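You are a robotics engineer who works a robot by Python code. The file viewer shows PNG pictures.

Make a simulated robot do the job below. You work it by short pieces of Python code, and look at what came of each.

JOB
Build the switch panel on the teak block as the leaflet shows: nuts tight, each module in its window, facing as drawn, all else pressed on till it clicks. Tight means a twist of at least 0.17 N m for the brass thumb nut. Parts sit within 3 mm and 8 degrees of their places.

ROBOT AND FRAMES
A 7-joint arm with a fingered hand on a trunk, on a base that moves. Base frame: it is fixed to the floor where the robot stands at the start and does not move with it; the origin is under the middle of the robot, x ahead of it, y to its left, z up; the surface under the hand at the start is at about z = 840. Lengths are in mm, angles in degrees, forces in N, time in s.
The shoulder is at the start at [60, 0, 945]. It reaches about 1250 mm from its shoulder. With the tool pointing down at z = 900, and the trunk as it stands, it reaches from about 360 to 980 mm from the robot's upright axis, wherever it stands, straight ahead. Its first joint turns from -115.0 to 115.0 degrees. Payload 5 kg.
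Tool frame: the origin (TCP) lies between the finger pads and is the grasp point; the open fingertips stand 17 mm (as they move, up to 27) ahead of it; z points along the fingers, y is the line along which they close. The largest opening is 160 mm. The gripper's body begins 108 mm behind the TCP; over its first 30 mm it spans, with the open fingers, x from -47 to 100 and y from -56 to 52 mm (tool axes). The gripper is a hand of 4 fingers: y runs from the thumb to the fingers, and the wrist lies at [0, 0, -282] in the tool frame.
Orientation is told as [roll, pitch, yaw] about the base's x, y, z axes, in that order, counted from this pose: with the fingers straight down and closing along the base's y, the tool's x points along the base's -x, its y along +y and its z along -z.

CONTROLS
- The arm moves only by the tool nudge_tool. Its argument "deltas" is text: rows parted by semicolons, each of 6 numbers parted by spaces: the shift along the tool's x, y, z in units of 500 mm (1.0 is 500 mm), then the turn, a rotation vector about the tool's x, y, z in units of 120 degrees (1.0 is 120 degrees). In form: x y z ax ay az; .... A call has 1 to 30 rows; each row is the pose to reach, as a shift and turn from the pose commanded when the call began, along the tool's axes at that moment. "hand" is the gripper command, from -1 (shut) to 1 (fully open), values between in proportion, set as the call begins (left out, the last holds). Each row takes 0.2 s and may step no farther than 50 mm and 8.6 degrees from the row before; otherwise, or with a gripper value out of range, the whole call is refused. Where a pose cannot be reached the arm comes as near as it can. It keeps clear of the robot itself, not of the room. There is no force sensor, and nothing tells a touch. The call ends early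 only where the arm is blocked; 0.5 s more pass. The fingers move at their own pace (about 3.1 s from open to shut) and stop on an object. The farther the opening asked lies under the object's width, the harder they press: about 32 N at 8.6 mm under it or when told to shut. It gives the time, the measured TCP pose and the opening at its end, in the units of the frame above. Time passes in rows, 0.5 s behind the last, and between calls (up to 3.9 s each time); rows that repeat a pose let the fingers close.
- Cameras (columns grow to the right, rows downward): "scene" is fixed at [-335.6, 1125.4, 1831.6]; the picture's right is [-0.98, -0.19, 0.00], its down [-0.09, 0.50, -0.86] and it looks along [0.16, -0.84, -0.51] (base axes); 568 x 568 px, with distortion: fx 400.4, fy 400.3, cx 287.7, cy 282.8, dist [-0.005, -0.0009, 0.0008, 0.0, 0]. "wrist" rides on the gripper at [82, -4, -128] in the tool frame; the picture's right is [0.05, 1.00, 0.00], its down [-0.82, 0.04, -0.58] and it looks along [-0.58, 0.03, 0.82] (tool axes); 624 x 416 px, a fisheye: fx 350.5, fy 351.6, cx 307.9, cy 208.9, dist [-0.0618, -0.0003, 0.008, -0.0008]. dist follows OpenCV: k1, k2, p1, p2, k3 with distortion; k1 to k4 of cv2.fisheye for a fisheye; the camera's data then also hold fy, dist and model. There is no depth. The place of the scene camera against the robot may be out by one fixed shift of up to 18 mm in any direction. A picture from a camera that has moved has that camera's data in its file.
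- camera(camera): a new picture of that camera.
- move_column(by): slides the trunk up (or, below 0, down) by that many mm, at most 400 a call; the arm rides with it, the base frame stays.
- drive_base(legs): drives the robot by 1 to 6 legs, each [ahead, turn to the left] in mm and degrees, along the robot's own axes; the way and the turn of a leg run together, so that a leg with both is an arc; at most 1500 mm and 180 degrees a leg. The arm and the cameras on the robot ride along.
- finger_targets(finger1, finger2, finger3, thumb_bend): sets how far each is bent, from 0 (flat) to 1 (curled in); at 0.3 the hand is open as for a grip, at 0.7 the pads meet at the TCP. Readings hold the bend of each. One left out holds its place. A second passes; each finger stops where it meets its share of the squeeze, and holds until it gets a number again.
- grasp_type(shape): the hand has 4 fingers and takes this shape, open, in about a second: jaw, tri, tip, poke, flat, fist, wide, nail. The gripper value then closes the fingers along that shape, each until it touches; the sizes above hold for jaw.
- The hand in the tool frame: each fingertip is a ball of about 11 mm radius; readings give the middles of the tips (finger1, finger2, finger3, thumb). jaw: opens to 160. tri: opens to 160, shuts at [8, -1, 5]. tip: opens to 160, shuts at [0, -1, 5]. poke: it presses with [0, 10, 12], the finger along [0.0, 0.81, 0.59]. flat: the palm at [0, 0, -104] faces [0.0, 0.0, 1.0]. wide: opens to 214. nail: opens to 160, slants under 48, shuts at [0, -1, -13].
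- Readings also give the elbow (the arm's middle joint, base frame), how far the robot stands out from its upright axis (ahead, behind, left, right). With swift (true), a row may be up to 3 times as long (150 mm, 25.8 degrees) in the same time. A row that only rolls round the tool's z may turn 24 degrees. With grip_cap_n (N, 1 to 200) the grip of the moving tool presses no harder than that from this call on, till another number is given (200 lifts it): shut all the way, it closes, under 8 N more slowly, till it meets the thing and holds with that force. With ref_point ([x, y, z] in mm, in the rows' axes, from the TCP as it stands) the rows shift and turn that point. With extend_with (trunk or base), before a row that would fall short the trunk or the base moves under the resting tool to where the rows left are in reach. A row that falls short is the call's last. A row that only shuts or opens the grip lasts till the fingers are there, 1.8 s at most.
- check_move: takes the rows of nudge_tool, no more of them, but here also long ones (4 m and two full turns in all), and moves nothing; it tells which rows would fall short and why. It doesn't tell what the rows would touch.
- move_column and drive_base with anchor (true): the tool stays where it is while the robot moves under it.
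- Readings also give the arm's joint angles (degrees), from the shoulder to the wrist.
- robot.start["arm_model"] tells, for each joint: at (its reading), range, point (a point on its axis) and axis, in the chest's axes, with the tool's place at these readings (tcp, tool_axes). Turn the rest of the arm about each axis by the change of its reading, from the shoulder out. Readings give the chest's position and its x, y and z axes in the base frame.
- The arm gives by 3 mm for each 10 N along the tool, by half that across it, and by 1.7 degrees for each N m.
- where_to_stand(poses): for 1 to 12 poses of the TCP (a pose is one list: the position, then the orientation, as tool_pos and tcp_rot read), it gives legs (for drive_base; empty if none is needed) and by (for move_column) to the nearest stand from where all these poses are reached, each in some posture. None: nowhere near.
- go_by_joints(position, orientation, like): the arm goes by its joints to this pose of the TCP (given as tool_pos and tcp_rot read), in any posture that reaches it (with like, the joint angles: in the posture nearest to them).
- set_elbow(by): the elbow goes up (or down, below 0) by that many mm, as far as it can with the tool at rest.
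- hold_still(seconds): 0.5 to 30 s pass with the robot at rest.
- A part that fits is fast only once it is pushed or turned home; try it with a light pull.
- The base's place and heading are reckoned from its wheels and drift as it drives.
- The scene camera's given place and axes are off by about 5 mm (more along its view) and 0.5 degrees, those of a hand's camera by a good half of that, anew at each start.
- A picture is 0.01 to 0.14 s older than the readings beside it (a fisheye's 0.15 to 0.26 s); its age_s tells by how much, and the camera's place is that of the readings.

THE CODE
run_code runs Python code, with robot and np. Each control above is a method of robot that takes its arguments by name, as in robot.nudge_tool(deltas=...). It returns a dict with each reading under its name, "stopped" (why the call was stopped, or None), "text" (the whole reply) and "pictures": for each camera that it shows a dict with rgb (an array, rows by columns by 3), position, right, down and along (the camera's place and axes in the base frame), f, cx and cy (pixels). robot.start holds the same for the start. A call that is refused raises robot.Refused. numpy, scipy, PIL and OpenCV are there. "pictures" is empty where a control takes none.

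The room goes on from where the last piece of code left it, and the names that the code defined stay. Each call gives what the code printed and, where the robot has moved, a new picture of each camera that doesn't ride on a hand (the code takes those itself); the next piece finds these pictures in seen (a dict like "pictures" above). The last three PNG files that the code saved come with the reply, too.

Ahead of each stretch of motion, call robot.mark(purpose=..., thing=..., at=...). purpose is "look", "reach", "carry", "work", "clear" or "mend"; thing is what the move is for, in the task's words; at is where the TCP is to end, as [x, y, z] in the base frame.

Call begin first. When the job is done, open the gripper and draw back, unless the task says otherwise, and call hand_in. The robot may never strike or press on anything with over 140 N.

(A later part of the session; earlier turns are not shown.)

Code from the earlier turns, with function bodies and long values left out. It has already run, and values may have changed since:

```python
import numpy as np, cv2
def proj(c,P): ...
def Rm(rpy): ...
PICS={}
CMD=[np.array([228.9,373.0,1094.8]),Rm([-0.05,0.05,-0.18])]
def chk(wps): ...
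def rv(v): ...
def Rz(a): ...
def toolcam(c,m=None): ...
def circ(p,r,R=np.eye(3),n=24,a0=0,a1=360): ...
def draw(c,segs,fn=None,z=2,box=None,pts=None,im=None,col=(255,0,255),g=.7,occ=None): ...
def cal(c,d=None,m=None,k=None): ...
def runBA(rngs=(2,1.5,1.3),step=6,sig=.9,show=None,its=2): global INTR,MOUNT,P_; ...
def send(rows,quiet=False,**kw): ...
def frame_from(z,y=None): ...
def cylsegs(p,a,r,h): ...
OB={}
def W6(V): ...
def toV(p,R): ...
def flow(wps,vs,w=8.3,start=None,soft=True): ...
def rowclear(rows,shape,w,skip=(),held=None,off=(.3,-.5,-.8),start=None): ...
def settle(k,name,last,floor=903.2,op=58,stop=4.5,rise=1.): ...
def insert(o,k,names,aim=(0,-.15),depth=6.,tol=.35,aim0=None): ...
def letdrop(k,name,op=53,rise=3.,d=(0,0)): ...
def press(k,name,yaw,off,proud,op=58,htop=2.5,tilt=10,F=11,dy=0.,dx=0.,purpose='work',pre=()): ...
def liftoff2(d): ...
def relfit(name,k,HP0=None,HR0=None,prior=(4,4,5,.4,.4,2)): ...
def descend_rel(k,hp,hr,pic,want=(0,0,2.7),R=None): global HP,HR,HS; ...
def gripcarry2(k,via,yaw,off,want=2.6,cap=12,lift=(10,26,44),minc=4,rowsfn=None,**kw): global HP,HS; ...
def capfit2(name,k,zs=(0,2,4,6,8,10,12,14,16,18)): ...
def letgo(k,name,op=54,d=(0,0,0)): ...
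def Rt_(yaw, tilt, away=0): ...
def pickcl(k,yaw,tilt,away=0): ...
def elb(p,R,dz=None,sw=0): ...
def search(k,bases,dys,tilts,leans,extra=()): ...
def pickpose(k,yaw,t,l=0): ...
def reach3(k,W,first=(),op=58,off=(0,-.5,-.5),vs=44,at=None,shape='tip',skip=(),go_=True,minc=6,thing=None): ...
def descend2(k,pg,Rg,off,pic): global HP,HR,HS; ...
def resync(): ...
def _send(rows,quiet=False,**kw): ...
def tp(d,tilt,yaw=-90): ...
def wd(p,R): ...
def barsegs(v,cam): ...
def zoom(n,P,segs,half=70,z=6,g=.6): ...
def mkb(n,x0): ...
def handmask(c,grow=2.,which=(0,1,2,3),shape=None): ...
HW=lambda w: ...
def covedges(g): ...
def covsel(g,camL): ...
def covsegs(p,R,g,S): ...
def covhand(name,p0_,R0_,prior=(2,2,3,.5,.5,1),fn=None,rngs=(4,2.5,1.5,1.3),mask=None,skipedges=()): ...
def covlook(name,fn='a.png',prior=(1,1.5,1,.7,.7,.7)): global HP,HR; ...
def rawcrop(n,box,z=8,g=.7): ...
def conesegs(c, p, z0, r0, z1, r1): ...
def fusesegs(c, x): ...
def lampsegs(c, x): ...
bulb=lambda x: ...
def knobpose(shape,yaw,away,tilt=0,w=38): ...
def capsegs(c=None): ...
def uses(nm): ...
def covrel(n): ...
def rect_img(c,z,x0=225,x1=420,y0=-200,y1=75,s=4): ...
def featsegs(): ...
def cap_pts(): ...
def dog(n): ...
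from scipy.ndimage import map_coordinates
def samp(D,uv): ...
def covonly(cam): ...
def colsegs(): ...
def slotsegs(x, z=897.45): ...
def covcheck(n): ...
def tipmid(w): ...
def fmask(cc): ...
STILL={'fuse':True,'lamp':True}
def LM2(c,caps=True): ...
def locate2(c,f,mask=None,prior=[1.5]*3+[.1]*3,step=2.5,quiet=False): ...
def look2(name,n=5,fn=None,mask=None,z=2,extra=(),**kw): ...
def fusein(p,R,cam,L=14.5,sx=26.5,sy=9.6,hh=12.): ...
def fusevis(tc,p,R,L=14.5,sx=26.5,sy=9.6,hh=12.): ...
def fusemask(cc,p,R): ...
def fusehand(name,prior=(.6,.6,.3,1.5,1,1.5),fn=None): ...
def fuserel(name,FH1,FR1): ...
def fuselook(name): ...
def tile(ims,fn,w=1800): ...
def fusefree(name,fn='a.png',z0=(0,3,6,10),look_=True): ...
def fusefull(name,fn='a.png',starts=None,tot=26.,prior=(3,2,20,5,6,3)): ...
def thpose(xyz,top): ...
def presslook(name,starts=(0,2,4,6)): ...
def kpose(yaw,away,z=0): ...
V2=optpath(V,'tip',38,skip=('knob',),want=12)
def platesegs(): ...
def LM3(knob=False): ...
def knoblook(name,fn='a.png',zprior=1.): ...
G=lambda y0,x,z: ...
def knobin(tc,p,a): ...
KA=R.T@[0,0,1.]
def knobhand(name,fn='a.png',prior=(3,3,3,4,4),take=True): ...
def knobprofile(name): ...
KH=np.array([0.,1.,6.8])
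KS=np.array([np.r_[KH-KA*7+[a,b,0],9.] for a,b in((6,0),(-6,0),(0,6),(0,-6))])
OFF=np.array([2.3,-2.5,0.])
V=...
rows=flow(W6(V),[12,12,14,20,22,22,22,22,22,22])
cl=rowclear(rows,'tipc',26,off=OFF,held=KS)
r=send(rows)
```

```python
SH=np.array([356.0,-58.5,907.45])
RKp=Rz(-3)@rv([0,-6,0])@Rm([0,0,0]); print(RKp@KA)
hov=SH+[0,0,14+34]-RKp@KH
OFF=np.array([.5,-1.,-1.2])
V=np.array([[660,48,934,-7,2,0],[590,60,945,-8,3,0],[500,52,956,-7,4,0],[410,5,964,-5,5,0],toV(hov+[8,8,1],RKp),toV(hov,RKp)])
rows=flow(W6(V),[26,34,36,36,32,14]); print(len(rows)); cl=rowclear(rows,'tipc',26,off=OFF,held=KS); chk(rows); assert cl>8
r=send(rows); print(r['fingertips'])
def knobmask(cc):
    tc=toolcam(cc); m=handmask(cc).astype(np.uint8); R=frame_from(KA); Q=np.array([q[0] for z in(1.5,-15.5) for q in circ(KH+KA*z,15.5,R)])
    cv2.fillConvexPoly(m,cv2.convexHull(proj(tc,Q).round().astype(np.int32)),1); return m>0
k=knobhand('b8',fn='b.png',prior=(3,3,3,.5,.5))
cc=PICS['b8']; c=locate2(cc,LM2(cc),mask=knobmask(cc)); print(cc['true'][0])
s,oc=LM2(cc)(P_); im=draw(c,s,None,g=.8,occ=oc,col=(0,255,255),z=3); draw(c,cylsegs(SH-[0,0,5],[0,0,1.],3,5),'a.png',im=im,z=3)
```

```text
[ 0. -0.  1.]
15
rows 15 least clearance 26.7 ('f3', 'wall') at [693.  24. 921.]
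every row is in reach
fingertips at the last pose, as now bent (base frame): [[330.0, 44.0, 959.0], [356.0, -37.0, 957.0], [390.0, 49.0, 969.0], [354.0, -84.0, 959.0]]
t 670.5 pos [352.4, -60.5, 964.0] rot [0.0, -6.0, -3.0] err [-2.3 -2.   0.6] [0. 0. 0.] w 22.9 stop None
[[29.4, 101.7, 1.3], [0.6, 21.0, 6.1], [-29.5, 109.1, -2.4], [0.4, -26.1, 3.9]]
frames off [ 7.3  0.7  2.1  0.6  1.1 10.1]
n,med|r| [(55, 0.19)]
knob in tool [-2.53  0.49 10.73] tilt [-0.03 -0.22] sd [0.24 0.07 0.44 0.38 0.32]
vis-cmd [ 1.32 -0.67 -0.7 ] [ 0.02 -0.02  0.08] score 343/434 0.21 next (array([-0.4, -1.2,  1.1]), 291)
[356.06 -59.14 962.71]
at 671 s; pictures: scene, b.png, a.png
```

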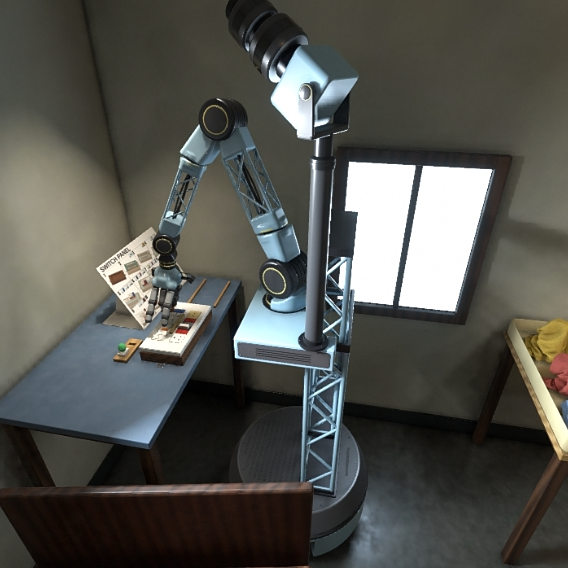

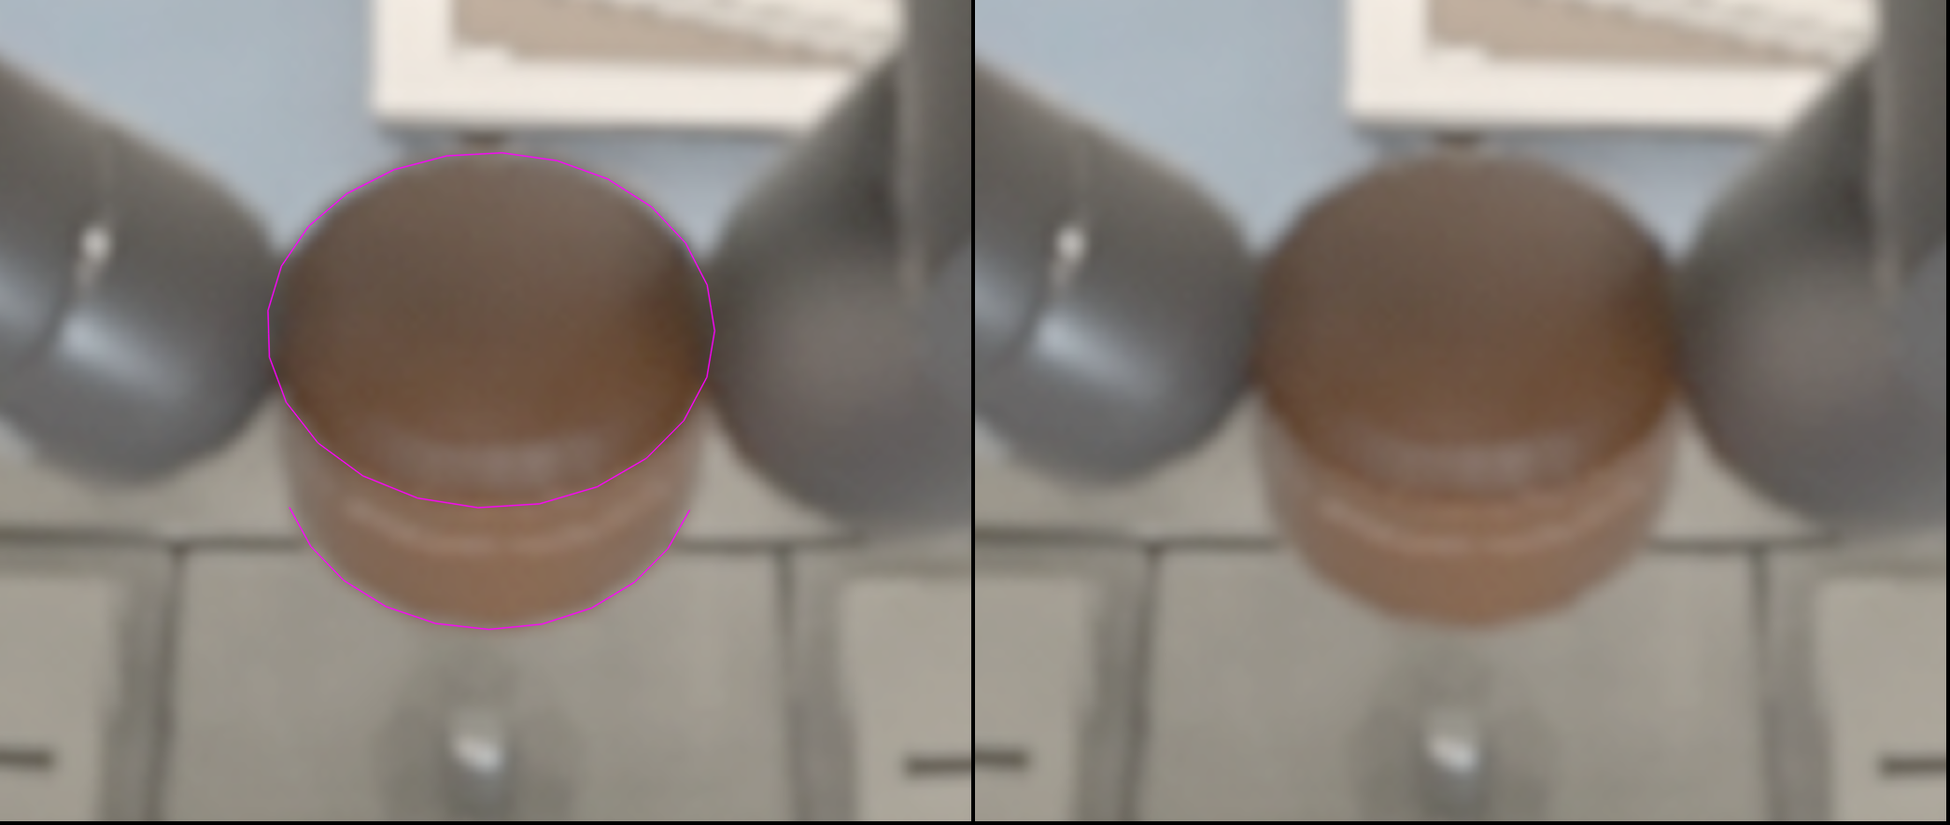

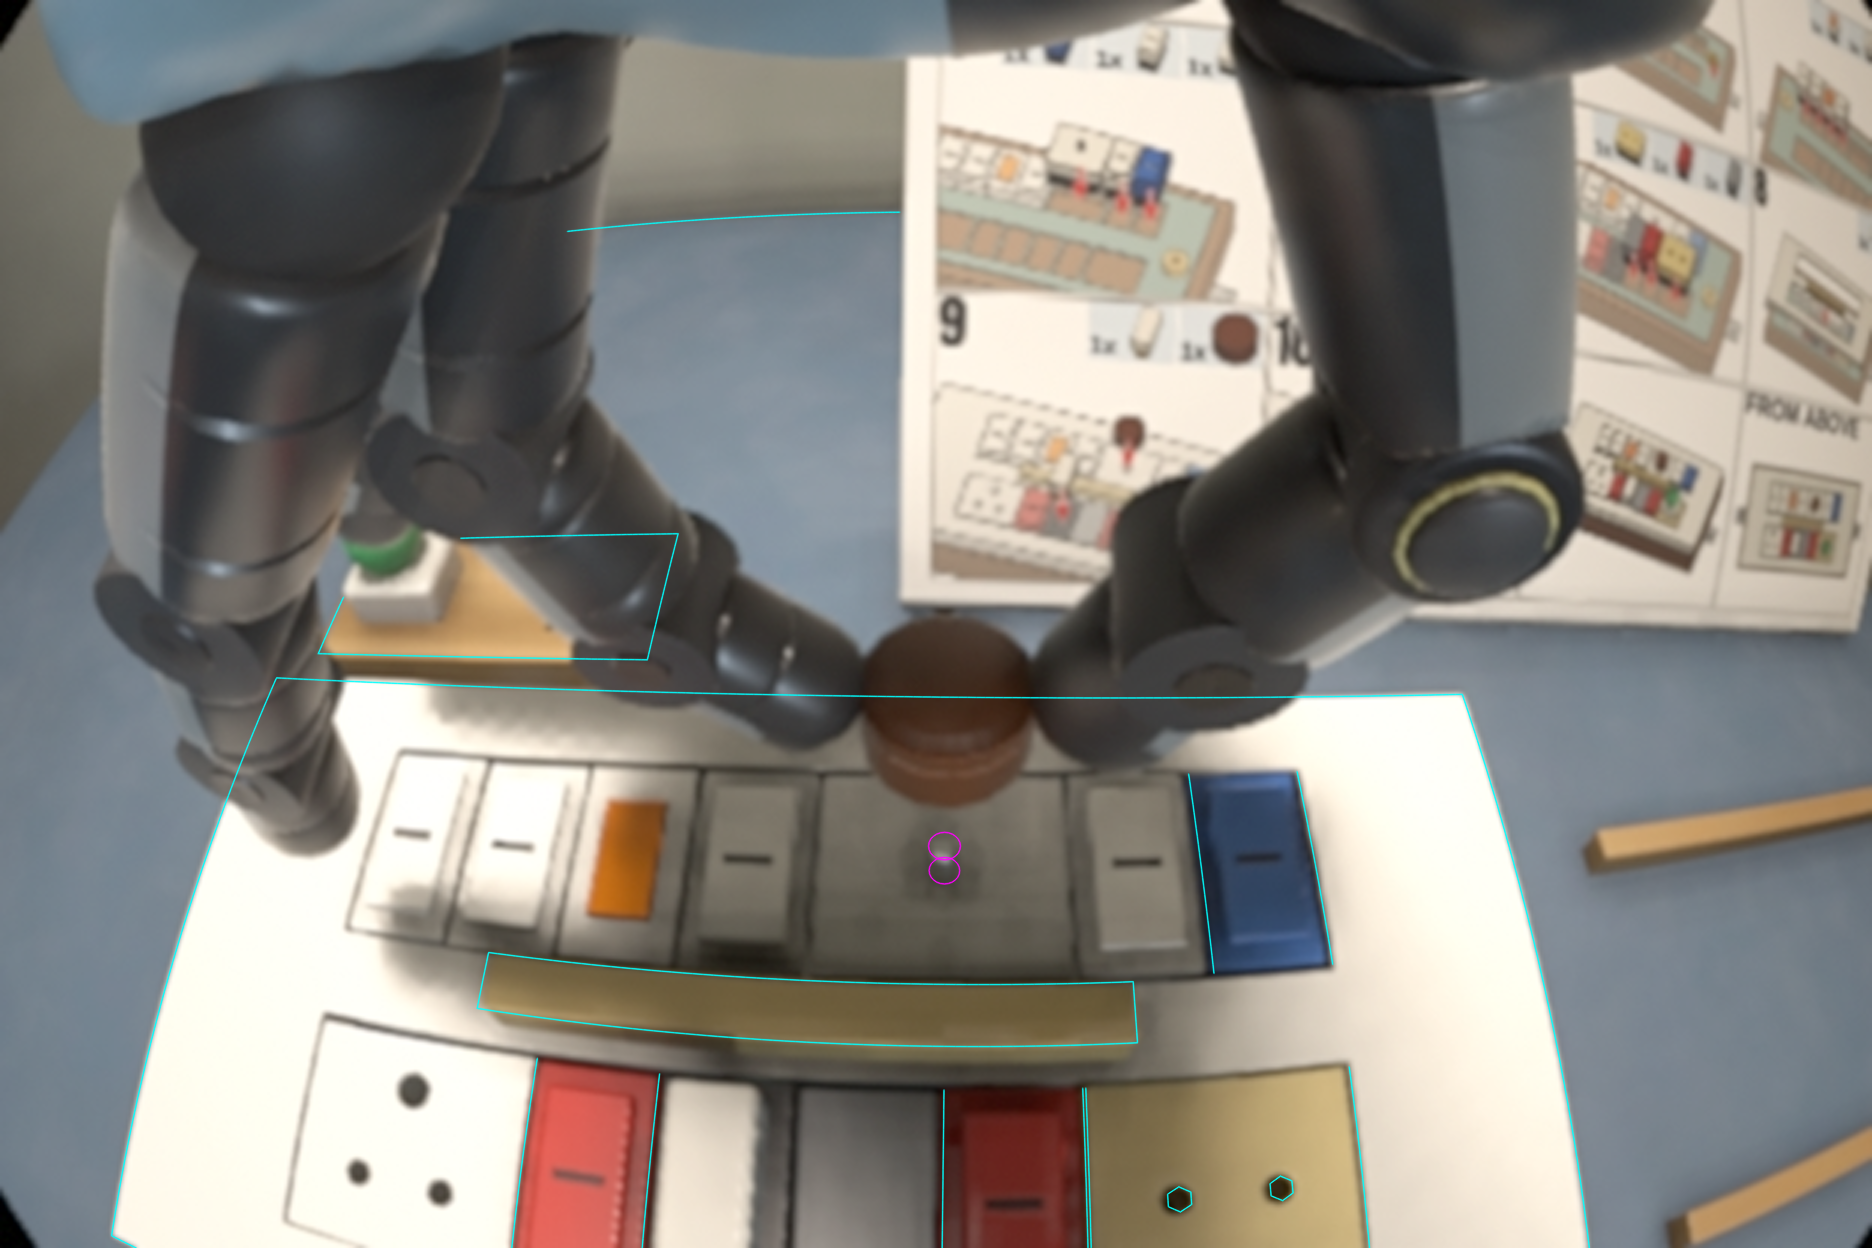

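```python
for n in ['a1','a15']:
    cc=PICS[n]; STILL['fuse']=(n=='a1'); locate2(cc,LM2(cc),mask=handmask(cc))
STILL['fuse']=False
def shaftsegs(c,x):
    p=np.array([x[0],x[1],897.45+x[3]]); d=c['position'][:2]-p[:2]; a=np.degrees(np.arctan2(d[1],d[0]))
    s=circ(p-[0,0,x[3]],x[2],n=8,a0=a-80,a1=a+80)+circ(p,x[2]-.5,n=8,a0=a+110,a1=a+250)
    for sg in(-1,1):
        q=p+x[2]*np.array([np.cos(np.radians(a+sg*88)),np.sin(np.radians(a+sg*88)),0]); s.append((q-[0,0,1],q-[0,0,x[3]]))
    return s
def enh(im):
    g=im.astype(np.float32); lo,hi=np.percentile(g,[1,99.7]); return np.clip((g-lo)/(hi-lo)*255,0,255).astype(np.uint8)
ims=[]
for n in ['a1','a15','b8','z12']:
    c=cal(PICS[n]); uv=(np.array([623,415])-proj(c,np.array([[356,-58.5,902.]]))[0])*2; box=(uv[0]-26,uv[1]-32,uv[0]+26,uv[1]+32)
    i0=draw(c,[],None,z=16,g=1,box=box); i1=draw(c,shaftsegs(c,[356,-58.5,3,10]),None,z=16,g=1,box=box); m=(i1!=i0).any(2); e=enh(i0); e2=e.copy(); e2[m]=(255,0,255); ims+=[e,e2]
tile(ims,'a.png',w=1700)
```

```text
vis-cmd [ 1.06 -0.71 -1.24] [ 0.14 -0.06  0.2 ] score 495/626 0.25 next (array([-0. , -1. , -0.3]), 415)
vis-cmd [-1.1  -1.07 -0.03] [ 0.18 -0.33 -0.11] score 355/423 0.17 next None
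at 671 s; pictures: a.png
```

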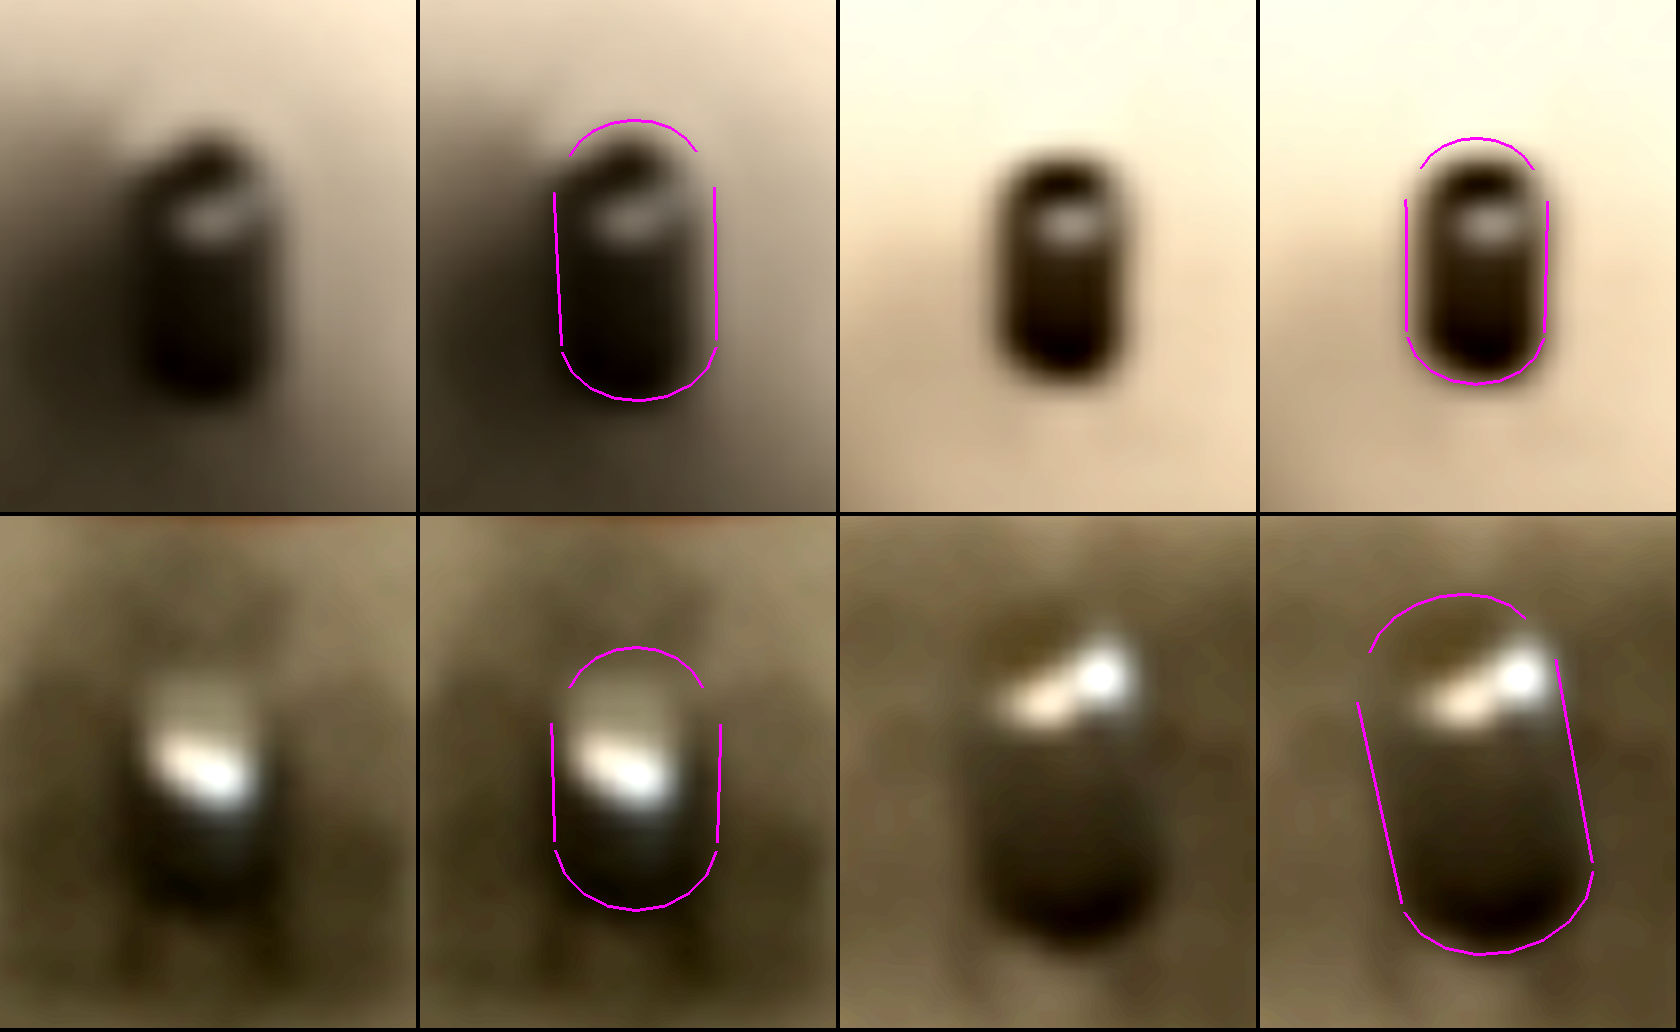

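```python
SH=np.array([355.85,-58.25,906.5]); KH=np.array([0.05,.4,6.5])
def knobrel(name):
    pt,Rt=PICS[name]['true']; b=pt+Rt@(KH-14*KA); a=Rt@KA; print('knob bottom - shaft top',b-SH,'axis',np.degrees(a[:2])); return b-SH
d=knobrel('b8'); p,R=CMD[0].copy(),CMD[1].copy()
robot.mark(purpose='carry',thing='brown knob',at=[355,-58,922])
r=send(flow([(p-d+[0,0,2.5],R)],10))
def knoblook2(name):
    k=knobhand(name,fn='b.png',prior=(3,3,3,.5,.5)); cc=PICS[name]; c=locate2(cc,LM2(cc),mask=knobmask(cc)); 
    s,oc=LM2(cc)(P_); draw(c,s,'a.png',g=.8,occ=oc,col=(0,255,255),z=2.5); return knobrel(name)
d=knoblook2('b9')
```

```text
knob bottom - shaft top [ 0.87 -0.51 35.74] axis [-0.02 -0.02]
t 672.1 pos [354.8, -58.2, 928.8] rot [-0.3, -5.7, -3.1] err [ 0.9 -0.2 -1.4] [-0.3  0.3 -0.1] w 22.9 stop None
frames off [0.5 3.4 1.7 1.3 0.5 2.4]
n,med|r| [(50, 0.19)]
knob in tool [-1.01  0.39  8.56] tilt [0.13 0.32] sd [0.24 0.08 0.43 0.39 0.38]
vis-cmd [ 0.68 -1.44 -1.83] [-0.07  0.12  0.08] score 365/446 0.22 next (array([-0.4,  0.5,  0.8]), 315)
knob bottom - shaft top [-0.69 -0.8   1.38] axis [0.12 0.07]
at 672 s; pictures: scene, b.png, a.png
```

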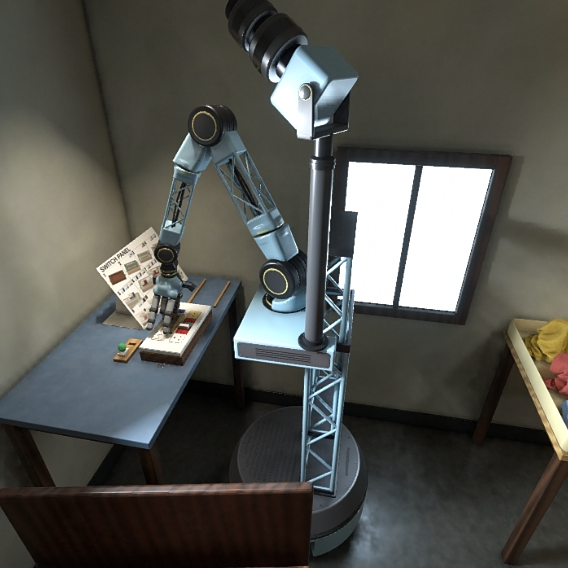

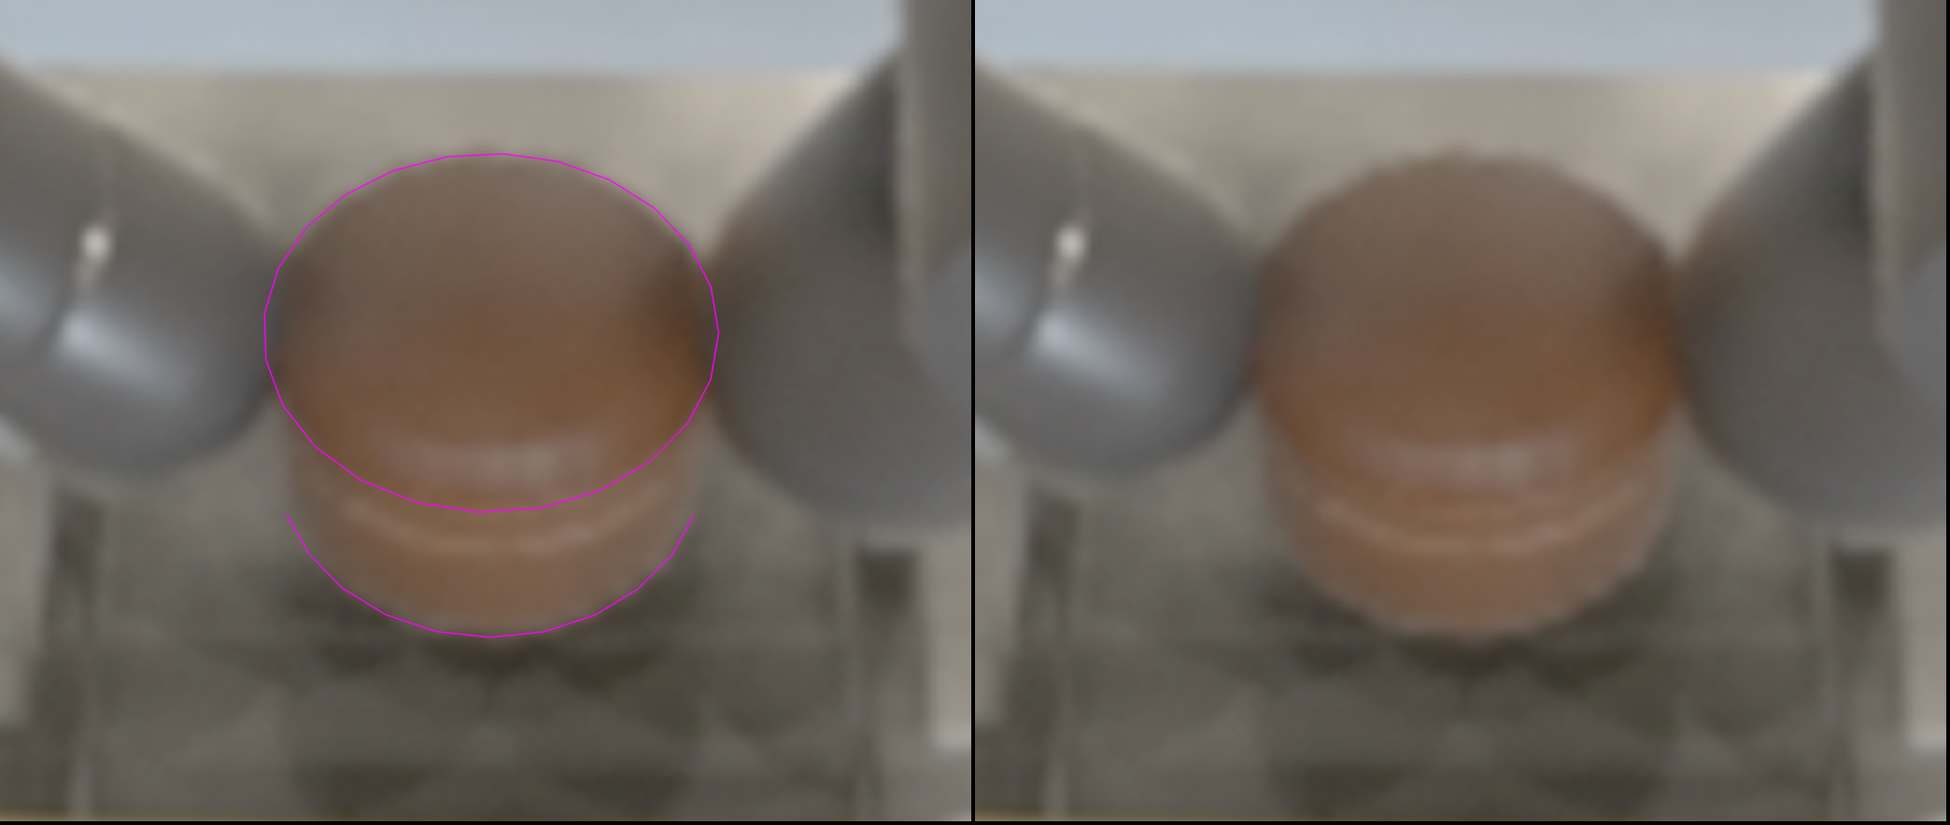

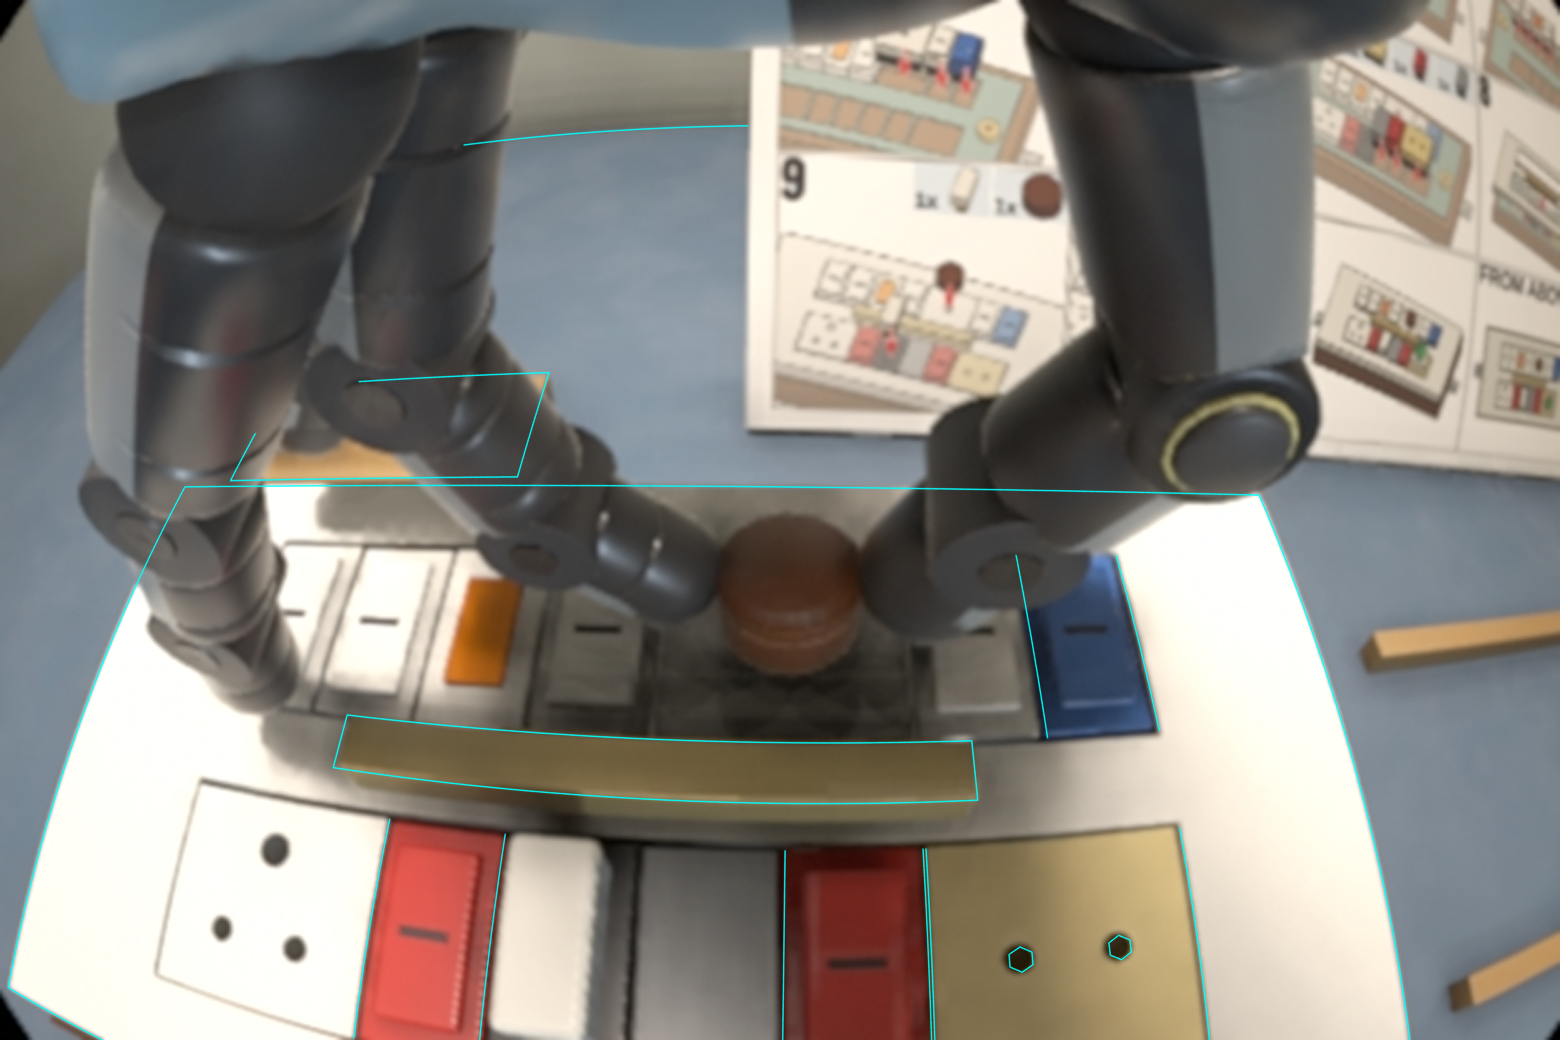

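```python
p,R=CMD[0].copy(),CMD[1].copy(); q=p+[.5,.75,0]
r=send([(q+[.1,.1,0],R),(q+[0,0,-.5],R),(q+[0,0,-1.8],R),(q+[0,0,-3.2],R),(q+[0,0,-4.2],R),(q+[0,0,-4.2],R)])
KH=np.array([-.15,.4,7.]); d=knoblook2('b10'); print(r['fingertips'])
```

```text
t 673.4 pos [353.9, -57.5, 927.0] rot [-0.2, -5.9, -3.0] err [-0.5 -0.3  1. ] [-0.2  0.1 -0. ] w 23.6 stop None
frames off [0.6 3.2 6.1 1.7 7.2 0.7]
n,med|r| [(48, 0.2)]
knob in tool [-0.8   0.71  8.08] tilt [0.08 0.03] sd [0.23 0.08 0.41 0.4  0.38]
vis-cmd [ 0.54 -0.84 -1.18] [-0.08  0.05  0.12] score 356/440 0.23 next (array([-0.4,  0.5,  0.7]), 305)
knob bottom - shaft top [-0.06  0.53 -2.65] axis [0.05 0.08]
[[29.4, 101.7, 1.3], [0.3, 22.2, 6.7], [-29.5, 109.1, -2.4], [0.0, -25.4, 4.6]]
at 673 s; pictures: scene, b.png, a.png
```

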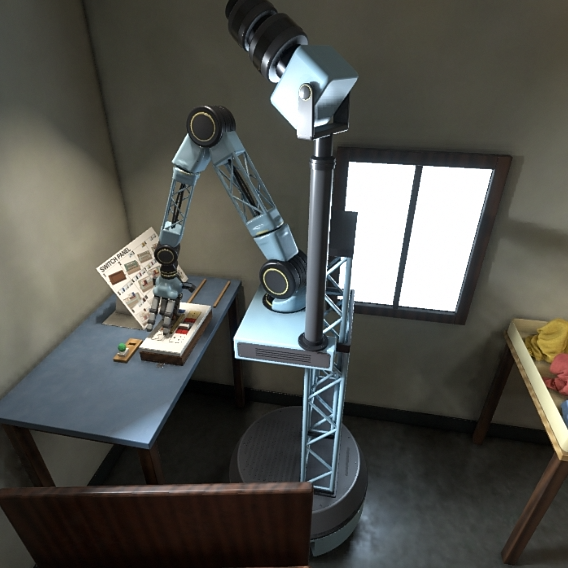

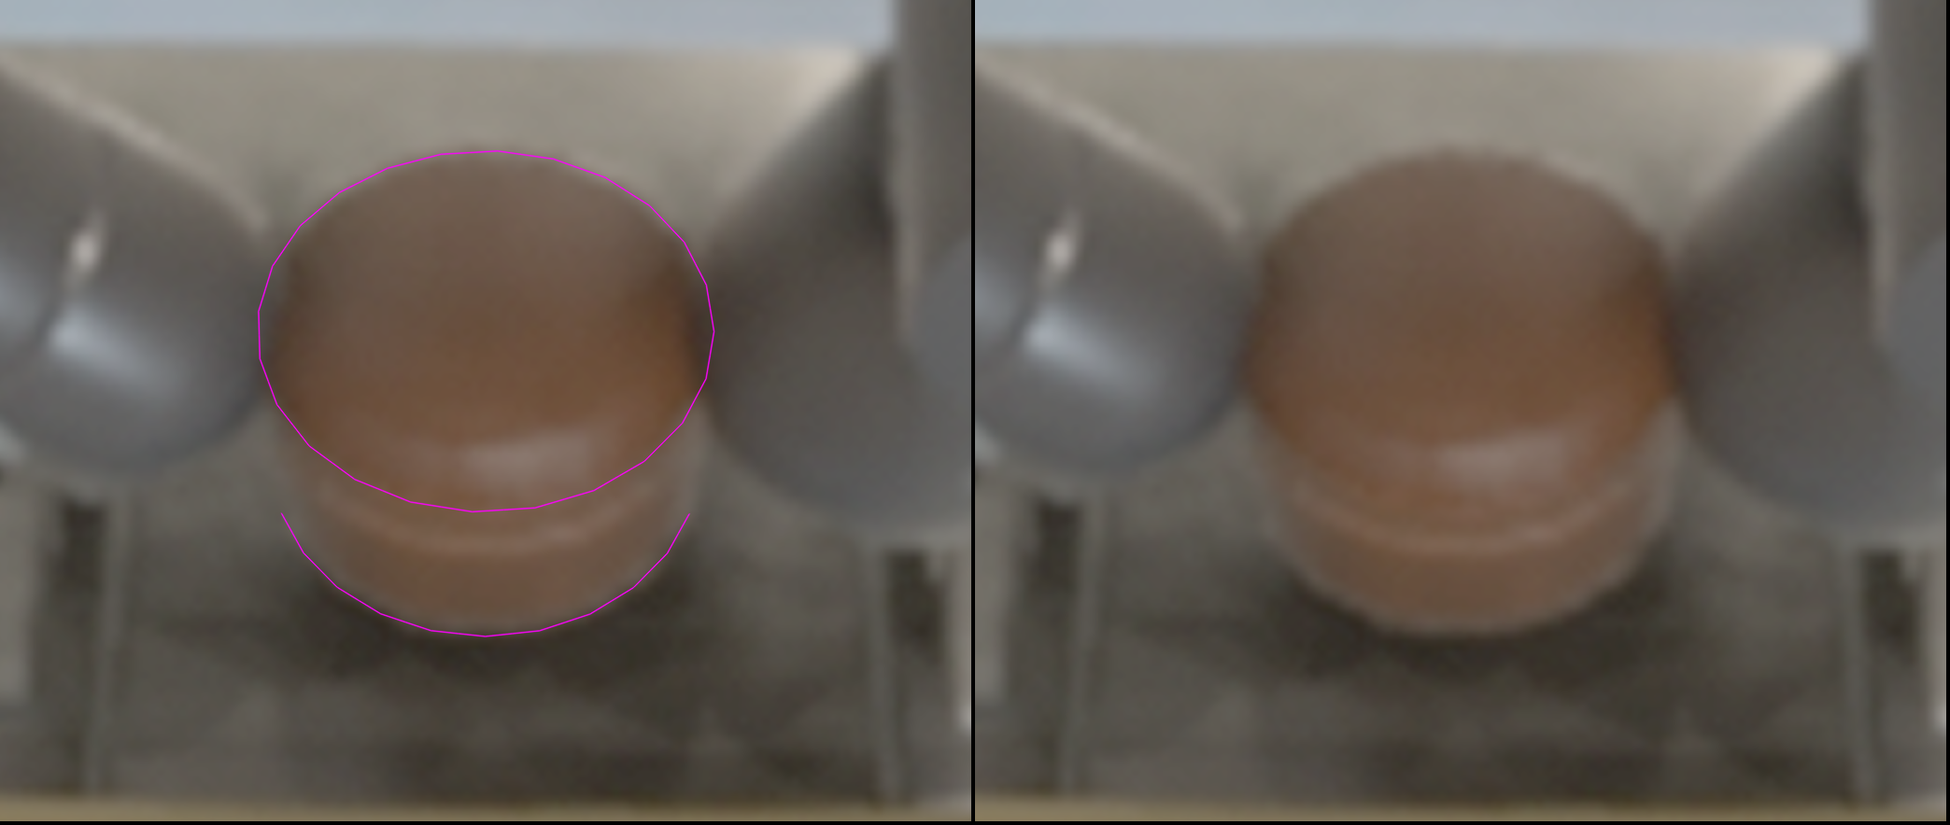

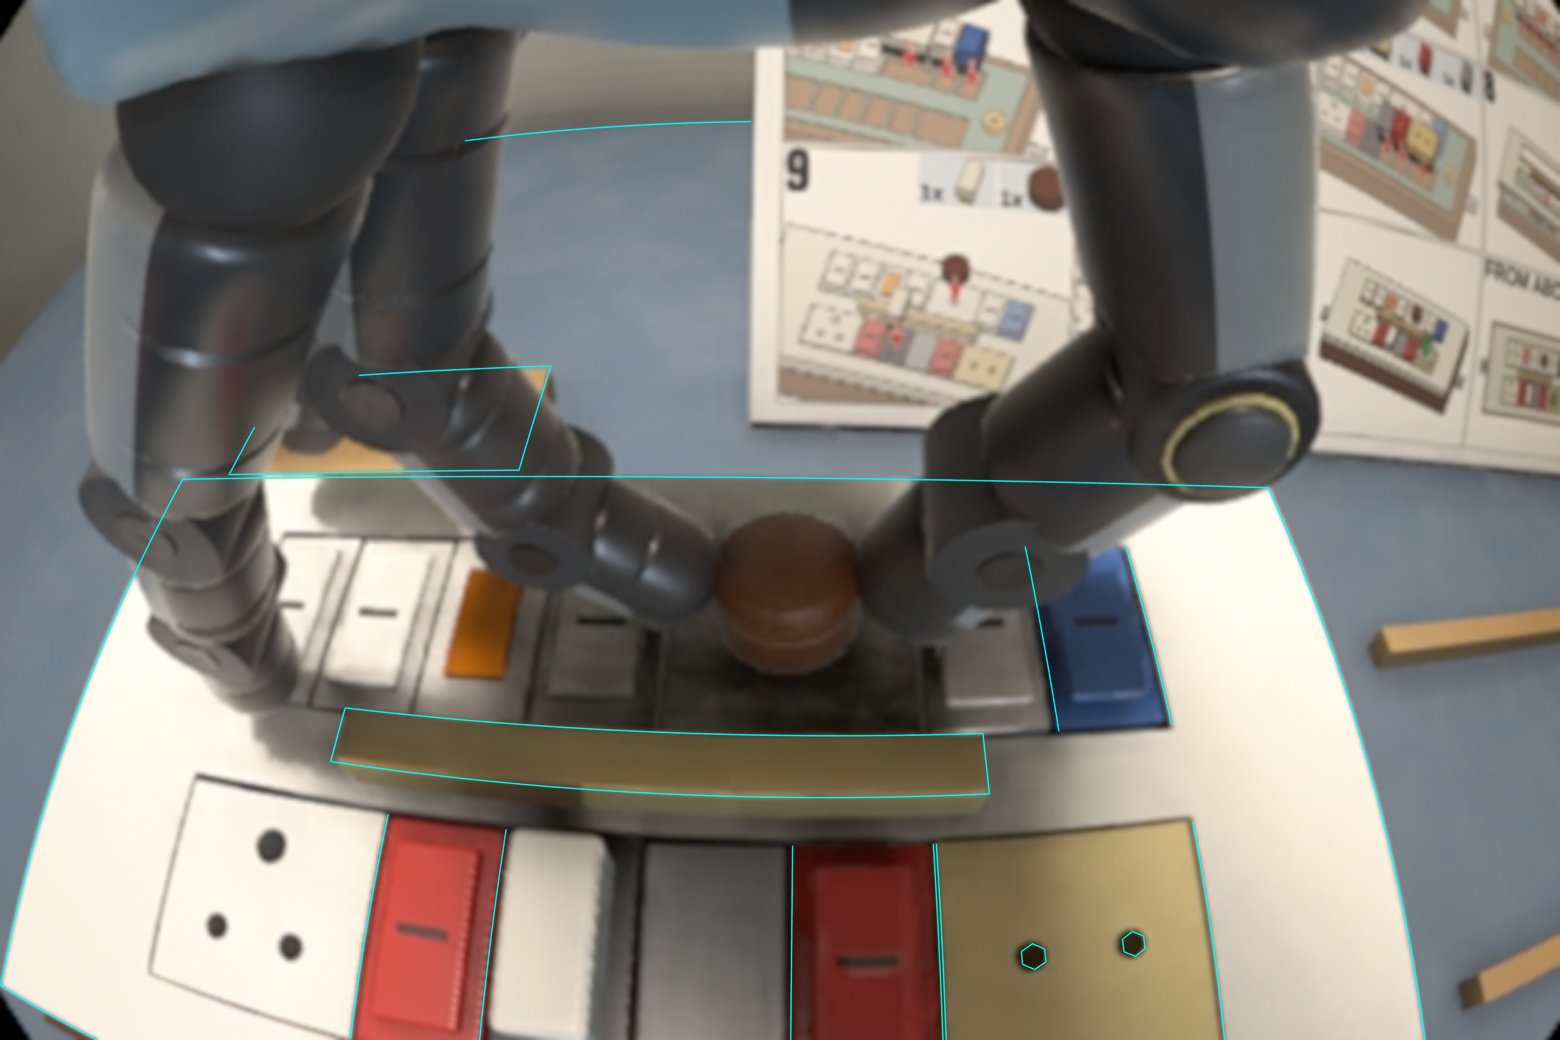

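```python
p,R=CMD[0].copy(),CMD[1].copy(); q=p+[0,-.2,0]
r=send([(q+[0,0,-1.3],R),(q+[0,0,-2.6],R),(q+[0,0,-2.6],R)])
d=knoblook2('b11'); print(r['fingertips'])
```

```text
t 674.2 pos [353.0, -57.5, 923.2] rot [-0.2, -5.9, -3.0] err [-1.4 -0.1 -0.2] [-0.2  0.1 -0. ] w 23.6 stop None
frames off [5.2 0.5 0.5 2.2 2.3 1.5]
n,med|r| [(48, 0.18)]
knob in tool [-0.79  0.86  8.28] tilt [ 0.21 -0.09] sd [0.23 0.08 0.41 0.38 0.36]
vis-cmd [ 0.67 -1.17 -0.66] [-0.09  0.09  0.12] score 344/431 0.23 next (array([-1. ,  0.1,  0.1]), 289)
knob bottom - shaft top [ 0.06 -0.   -4.73] axis [0.09 0.09]
[[29.4, 101.7, 1.3], [0.3, 22.2, 6.7], [-29.5, 109.1, -2.4], [0.0, -25.4, 4.6]]
at 674 s; pictures: scene, b.png, a.png
```

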